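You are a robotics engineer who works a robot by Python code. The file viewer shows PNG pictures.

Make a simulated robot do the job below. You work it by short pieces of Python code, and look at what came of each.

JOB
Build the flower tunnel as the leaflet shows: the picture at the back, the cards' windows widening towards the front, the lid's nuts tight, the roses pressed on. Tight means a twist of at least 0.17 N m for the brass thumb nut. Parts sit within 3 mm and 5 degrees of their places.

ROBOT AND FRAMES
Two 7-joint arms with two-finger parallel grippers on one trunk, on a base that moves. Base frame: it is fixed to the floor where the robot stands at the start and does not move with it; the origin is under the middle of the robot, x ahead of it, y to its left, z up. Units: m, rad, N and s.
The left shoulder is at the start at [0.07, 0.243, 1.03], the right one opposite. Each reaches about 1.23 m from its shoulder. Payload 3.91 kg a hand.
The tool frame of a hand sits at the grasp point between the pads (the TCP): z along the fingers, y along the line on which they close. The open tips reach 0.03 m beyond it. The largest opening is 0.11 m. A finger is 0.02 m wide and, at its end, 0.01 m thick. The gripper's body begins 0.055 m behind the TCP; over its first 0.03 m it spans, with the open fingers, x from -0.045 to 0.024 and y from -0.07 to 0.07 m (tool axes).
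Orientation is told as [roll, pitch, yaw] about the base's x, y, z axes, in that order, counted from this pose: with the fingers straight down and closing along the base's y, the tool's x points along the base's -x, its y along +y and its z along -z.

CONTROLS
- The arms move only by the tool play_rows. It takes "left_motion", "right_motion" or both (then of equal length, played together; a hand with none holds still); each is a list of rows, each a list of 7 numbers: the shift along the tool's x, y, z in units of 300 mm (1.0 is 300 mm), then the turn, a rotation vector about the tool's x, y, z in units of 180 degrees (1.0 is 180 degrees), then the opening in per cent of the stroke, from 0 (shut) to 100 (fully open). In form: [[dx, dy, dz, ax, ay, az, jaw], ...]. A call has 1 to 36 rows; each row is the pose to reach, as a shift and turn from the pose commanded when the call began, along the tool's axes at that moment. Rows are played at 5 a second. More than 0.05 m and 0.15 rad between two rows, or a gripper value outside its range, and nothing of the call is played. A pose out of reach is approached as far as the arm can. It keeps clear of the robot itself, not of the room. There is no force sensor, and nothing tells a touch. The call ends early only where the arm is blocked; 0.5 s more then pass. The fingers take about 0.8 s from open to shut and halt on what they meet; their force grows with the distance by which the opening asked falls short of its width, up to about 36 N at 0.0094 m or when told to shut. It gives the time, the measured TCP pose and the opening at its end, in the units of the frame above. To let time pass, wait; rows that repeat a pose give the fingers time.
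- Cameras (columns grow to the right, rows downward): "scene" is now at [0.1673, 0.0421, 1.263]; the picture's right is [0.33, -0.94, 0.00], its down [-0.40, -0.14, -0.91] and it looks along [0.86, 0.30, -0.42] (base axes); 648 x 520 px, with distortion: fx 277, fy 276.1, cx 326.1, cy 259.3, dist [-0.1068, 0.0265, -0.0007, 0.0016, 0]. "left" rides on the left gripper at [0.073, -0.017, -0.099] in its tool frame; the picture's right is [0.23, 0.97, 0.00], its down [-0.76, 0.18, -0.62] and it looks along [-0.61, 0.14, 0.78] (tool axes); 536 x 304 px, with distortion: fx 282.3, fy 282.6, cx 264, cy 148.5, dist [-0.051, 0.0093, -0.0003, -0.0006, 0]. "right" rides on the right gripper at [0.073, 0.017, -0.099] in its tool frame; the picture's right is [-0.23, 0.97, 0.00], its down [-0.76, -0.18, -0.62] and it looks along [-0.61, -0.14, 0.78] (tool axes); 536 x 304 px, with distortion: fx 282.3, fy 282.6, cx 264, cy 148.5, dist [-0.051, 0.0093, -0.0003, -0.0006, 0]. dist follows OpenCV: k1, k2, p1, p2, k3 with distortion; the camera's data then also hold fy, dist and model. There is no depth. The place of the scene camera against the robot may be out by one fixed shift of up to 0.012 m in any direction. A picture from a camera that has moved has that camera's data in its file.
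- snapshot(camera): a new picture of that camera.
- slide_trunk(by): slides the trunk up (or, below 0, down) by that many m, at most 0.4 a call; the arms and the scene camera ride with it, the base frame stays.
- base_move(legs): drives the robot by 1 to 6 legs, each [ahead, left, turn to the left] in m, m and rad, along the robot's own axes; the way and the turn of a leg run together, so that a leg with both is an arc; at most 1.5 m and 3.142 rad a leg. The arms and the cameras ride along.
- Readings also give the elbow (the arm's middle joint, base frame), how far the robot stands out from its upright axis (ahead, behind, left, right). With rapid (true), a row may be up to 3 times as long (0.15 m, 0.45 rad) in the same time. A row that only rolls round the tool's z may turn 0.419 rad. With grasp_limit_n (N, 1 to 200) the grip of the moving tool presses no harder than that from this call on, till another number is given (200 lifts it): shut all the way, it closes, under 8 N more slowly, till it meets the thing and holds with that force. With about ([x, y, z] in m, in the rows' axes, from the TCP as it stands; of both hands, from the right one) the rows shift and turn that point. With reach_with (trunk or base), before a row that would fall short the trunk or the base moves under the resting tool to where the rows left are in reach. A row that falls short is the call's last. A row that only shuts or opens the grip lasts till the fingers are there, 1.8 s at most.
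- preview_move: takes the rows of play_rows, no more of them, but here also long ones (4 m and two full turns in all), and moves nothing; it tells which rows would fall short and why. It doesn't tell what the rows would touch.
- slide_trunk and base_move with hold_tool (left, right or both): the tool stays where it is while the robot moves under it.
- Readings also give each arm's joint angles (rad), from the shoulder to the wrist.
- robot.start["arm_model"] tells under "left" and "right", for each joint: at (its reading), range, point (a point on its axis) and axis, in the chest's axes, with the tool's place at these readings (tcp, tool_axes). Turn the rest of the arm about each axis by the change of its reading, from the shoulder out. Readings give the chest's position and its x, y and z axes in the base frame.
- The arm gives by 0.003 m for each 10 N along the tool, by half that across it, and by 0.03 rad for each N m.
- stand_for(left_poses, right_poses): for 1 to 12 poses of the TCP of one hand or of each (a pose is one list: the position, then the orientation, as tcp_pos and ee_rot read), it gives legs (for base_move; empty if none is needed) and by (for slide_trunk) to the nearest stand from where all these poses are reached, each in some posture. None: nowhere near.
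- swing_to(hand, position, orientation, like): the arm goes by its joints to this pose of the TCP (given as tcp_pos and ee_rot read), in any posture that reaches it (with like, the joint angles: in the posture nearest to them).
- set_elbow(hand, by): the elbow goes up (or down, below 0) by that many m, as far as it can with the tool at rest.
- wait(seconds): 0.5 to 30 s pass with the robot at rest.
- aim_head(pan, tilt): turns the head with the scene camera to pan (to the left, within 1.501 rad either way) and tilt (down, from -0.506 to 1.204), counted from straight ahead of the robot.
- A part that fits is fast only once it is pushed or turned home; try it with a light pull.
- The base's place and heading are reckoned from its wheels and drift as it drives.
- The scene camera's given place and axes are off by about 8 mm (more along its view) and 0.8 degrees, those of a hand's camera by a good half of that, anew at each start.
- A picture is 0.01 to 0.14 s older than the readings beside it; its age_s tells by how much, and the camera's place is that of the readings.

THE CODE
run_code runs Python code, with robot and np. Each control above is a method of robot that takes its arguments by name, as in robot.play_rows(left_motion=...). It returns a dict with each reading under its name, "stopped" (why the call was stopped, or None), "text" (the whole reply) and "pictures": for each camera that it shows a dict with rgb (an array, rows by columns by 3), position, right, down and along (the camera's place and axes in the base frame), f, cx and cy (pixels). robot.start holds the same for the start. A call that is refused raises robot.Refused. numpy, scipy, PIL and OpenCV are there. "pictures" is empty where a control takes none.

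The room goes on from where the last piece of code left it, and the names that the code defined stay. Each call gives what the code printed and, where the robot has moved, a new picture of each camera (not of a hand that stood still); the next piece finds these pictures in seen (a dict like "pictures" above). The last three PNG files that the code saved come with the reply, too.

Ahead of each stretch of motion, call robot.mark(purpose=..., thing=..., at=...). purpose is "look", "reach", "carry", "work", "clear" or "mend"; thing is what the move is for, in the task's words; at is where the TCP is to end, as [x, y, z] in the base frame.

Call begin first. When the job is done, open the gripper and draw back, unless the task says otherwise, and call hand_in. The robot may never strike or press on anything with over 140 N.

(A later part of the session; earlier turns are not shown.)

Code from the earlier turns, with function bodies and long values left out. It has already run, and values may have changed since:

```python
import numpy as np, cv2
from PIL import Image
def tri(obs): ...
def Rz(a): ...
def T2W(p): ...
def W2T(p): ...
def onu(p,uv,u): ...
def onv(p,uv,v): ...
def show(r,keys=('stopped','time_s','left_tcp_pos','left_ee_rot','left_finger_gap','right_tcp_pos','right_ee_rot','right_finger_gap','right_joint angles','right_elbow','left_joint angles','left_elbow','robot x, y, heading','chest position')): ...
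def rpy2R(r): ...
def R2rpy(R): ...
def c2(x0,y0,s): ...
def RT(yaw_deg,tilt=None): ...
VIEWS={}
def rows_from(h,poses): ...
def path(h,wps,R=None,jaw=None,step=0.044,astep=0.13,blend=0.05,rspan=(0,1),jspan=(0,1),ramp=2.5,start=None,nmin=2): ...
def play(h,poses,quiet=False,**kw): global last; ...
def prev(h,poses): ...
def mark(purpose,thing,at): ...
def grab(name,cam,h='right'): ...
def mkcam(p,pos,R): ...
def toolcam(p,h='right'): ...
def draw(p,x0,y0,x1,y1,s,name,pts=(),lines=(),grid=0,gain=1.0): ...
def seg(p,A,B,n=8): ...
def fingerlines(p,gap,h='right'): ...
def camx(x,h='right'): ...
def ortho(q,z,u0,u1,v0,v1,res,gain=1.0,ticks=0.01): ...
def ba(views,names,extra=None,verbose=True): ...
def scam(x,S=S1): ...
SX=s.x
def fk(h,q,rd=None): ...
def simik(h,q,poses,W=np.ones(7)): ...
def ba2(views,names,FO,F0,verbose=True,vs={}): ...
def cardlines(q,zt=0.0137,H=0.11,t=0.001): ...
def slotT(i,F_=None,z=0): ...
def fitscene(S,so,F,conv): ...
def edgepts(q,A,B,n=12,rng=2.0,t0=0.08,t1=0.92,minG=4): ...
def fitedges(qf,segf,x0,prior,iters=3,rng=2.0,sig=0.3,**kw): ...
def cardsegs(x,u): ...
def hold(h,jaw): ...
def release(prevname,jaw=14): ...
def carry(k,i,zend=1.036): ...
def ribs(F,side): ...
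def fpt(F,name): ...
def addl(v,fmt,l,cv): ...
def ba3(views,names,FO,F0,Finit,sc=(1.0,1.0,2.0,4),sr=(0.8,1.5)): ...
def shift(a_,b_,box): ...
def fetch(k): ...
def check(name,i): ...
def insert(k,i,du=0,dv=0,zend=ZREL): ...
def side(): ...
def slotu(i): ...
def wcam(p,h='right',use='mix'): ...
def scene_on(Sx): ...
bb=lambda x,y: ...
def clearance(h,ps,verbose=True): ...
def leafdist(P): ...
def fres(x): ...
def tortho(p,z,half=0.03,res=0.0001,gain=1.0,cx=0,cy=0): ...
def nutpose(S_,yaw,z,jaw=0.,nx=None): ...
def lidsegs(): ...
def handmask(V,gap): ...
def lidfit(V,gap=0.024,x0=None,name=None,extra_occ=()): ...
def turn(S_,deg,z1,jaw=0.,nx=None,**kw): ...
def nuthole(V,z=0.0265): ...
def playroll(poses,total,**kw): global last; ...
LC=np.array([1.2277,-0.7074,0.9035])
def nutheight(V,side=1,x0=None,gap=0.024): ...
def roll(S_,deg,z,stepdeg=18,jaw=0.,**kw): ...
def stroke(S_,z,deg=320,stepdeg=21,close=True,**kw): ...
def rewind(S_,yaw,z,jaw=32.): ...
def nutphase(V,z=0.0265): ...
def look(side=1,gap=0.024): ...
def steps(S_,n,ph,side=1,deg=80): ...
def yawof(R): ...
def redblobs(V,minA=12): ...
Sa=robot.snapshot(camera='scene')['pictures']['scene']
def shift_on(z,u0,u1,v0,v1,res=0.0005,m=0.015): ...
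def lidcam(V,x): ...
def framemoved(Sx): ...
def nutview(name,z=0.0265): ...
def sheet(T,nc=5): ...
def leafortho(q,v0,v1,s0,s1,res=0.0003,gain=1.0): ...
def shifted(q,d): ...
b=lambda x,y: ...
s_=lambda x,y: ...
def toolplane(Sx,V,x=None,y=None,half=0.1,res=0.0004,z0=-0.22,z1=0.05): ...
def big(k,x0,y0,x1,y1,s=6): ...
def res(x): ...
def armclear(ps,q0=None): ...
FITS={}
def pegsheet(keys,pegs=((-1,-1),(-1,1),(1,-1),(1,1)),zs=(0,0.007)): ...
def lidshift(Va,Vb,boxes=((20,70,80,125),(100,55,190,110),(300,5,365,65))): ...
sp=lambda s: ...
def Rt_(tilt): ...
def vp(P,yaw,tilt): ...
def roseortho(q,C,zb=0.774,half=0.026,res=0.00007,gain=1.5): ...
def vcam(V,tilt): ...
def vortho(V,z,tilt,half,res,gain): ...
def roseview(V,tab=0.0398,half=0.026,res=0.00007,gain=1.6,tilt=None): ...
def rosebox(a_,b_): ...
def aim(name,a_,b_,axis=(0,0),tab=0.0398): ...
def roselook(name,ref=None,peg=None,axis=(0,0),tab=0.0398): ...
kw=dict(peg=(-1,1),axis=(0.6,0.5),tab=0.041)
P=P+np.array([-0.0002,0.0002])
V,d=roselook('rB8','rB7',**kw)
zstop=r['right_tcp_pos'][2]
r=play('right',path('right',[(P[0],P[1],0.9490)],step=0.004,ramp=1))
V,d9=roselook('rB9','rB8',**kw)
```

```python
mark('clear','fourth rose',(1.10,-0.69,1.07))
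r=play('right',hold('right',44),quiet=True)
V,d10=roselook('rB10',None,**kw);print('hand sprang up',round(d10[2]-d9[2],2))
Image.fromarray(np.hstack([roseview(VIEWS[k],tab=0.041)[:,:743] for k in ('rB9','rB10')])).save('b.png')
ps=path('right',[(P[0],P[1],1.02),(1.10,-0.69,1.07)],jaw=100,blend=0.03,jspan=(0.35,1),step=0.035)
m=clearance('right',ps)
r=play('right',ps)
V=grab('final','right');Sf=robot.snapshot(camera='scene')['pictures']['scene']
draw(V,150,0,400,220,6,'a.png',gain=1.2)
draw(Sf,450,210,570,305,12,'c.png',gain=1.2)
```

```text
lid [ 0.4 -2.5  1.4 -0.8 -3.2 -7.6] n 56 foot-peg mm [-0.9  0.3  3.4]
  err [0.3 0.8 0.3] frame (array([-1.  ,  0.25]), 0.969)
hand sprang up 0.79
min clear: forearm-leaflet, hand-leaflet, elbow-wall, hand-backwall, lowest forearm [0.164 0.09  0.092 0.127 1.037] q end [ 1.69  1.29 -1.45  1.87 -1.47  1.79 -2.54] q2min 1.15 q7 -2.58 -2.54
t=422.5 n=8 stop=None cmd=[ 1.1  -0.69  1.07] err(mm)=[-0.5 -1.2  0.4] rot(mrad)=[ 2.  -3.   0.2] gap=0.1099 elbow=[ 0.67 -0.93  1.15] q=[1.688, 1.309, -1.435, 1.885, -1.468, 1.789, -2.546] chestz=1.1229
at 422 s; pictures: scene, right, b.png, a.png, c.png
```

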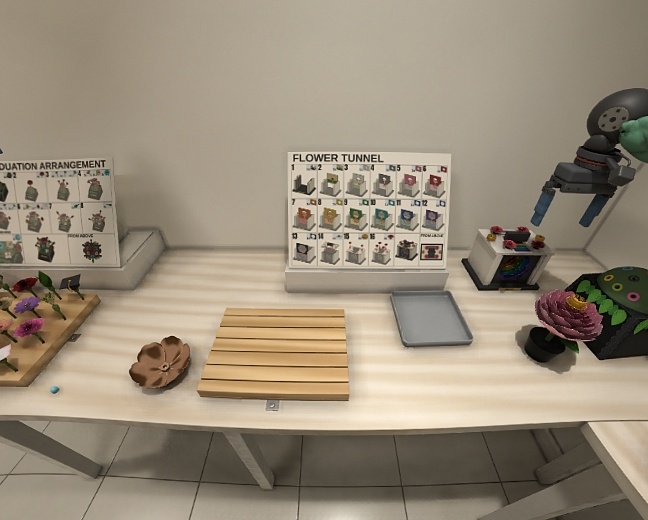

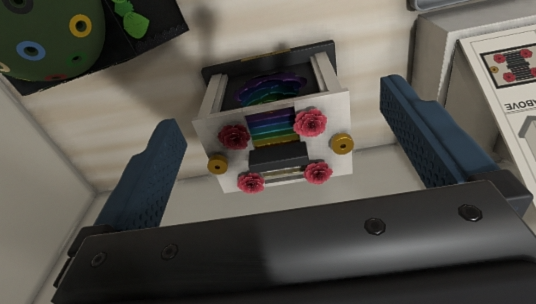

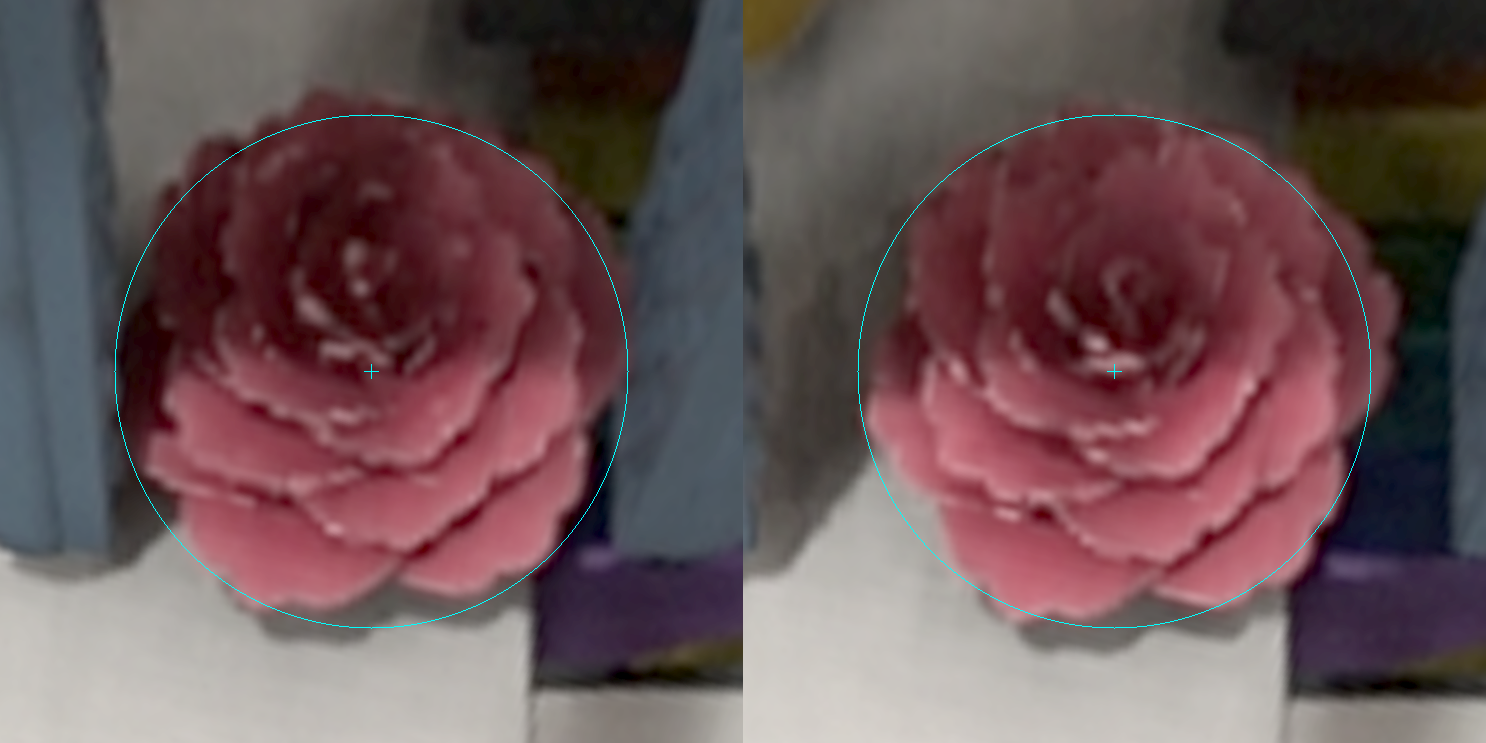

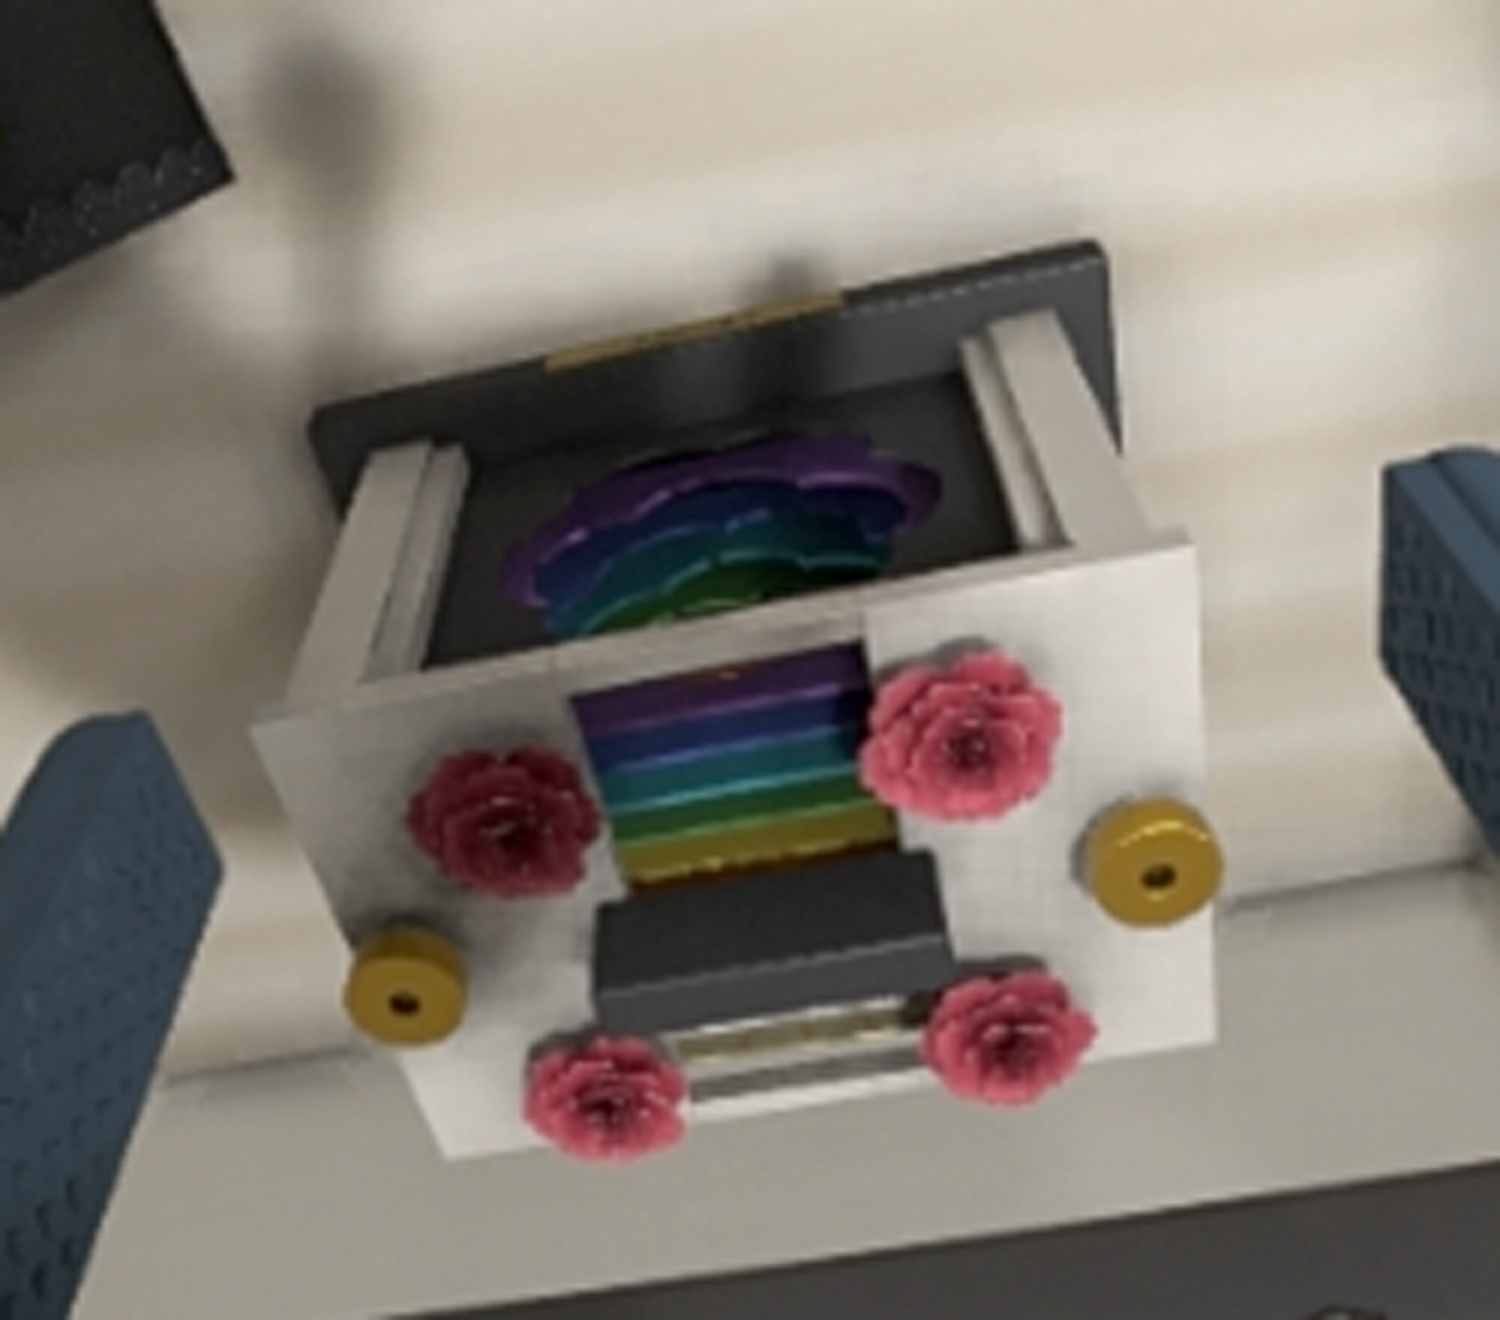

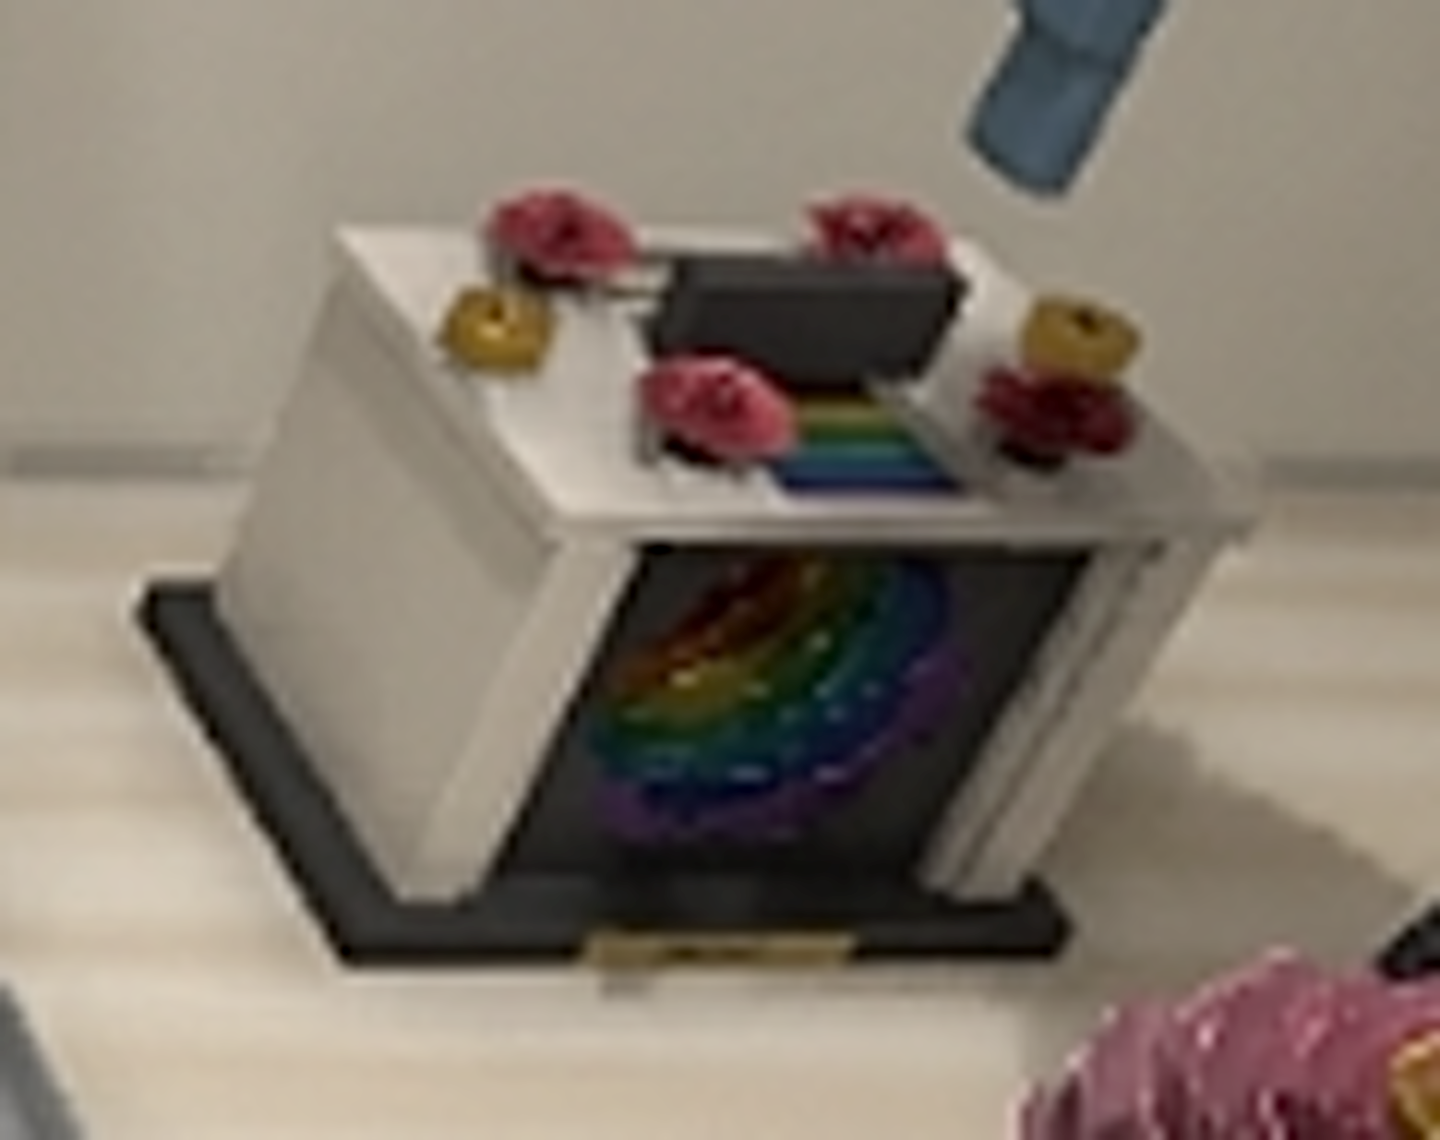

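```python
OCC=[rosebox(a_,b_) for a_ in(-1,1) for b_ in (-1,1)]
o=lidfit(VIEWS['final'],gap=0.11,x0=[0.6,-2.3,0.8,0,0,-5],extra_occ=OCC);print(o)
ql=lidcam(VIEWS['final'],o['x']);res=0.00022
ims=[]
for h_,items in ((0.0186,[((a_*0.037,b_*0.043),0.003) for a_ in(-1,1) for b_ in(-1,1)]),(0.0125,[((0,b_*0.0747),rr) for b_ in(-1,1) for rr in (0.003,0.0122)])):
    B=ortho(ql,LC[2]+h_,LC[0]-0.07,LC[0]+0.07,LC[1]-0.095,LC[1]+0.095,res,ticks=0,gain=1.2)
    for (du,dv),rr in items: cv2.circle(B,(int(round((0.095-dv)/res)),int(round((0.07-du)/res))),int(rr/res),(0,255,255),1)
    ims.append(B)
Image.fromarray(np.hstack(ims)).save('a.png')
# nut feet against the lid plane, from views that see the nuts from the side
T=[]
for k,b_ in (('rC4',1),('rC8',1),('rA4',-1),('rB5',-1)):
    q_=lidcam(VIEWS[k],FITS[k]['x']);row=[]
    for h_ in (0.0,0.0125):
        B=ortho(q_,LC[2]+h_,LC[0]-0.024,LC[0]+0.024,LC[1]+b_*0.0747-0.024,LC[1]+b_*0.0747+0.024,0.00012,ticks=0,gain=1.4);n=B.shape[0]//2
        cv2.circle(B,(n,n),int(0.0122/0.00012),(0,255,255),1);row.append(B)
    T.append(np.vstack(row))
Image.fromarray(np.hstack(T)).save('b.png')
qa,qb=scam(SX,Sf),scam(SX,Sa)
for nm,args in (('dish',(0.795,0.84,0.97,0.12,0.26)),('tray',(0.783,0.96,1.14,-0.56,-0.33)),('rack',(0.797,0.83,1.09,-0.25,0.1)),('frame foot',(0.780,1.13,1.17,-0.82,-0.6)),('pot',(0.80,0.89,0.96,-0.74,-0.64)),('box',(0.88,0.92,1.05,-0.88,-0.81))): print(nm,shift_on(*args))
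```

```text
{'x': array([ 1.5872, -2.3945,  0.639 , -0.7416, -6.6054, -3.0788]), 'sd': array([0.2336, 0.1014, 0.2515, 2.159 , 2.6473, 1.7961]), 'n': 72, 'tcp_over_lid': array([-129.0784,   19.8028,  165.411 ])}
dish (array([0. , 0.5]), 0.988)
tray (array([0.5, 0.5]), 0.734)
rack (array([0.5, 1. ]), 0.948)
frame foot (array([ 2. , -1.5]), 0.747)
pot (array([0. , 0.5]), 0.995)
box (array([ 0.5, -0.5]), 0.841)
at 422 s; pictures: a.png, b.png
```

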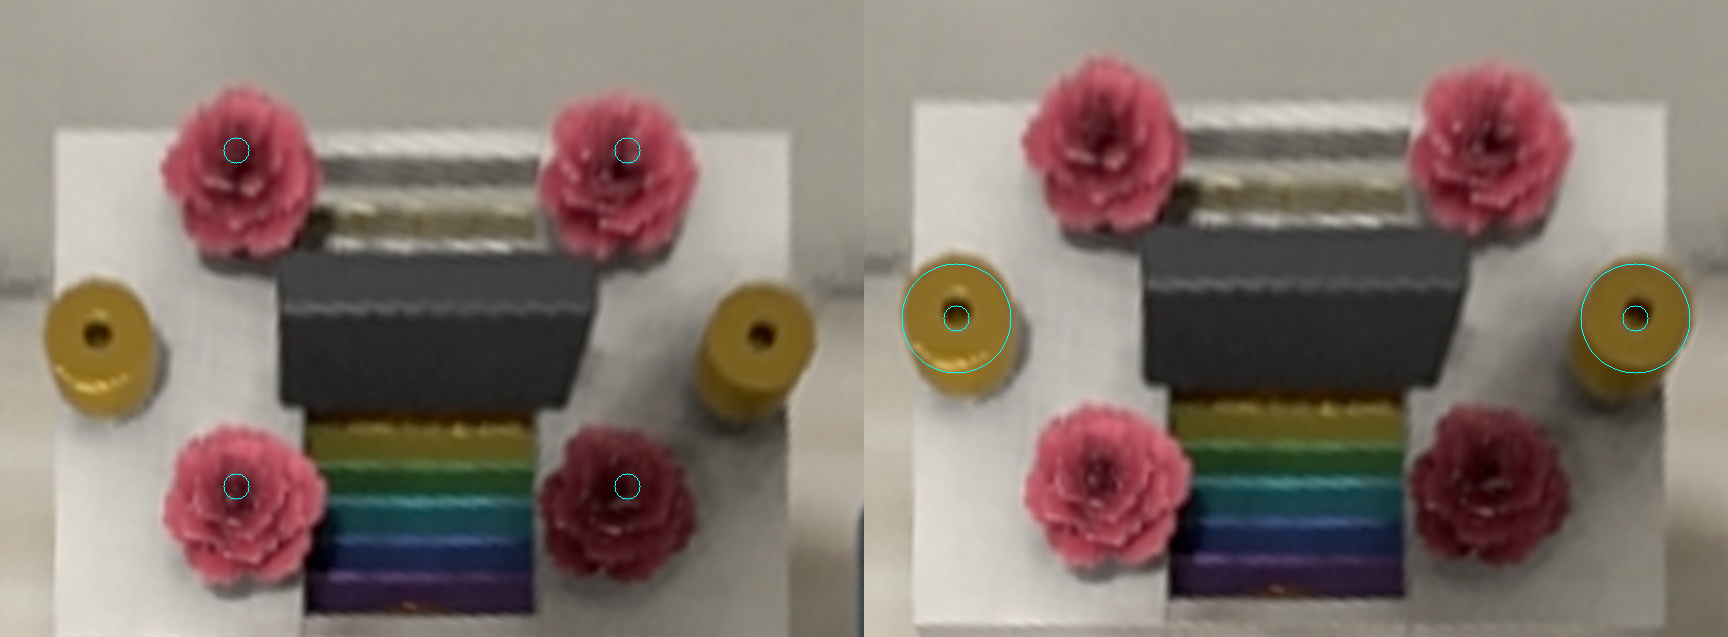

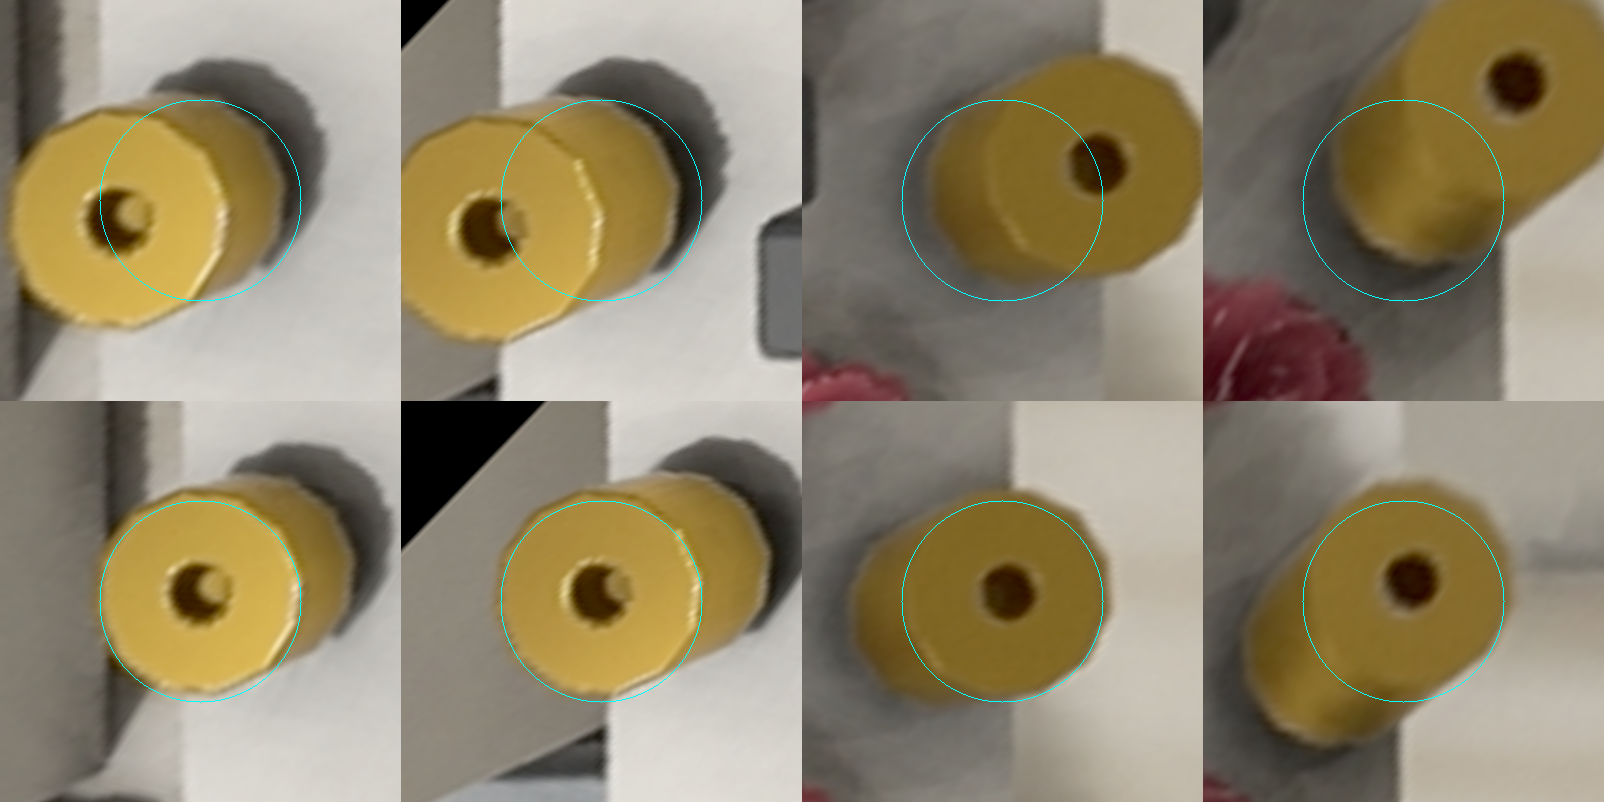

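Request:
hand_in()

```text
Handed in.
```

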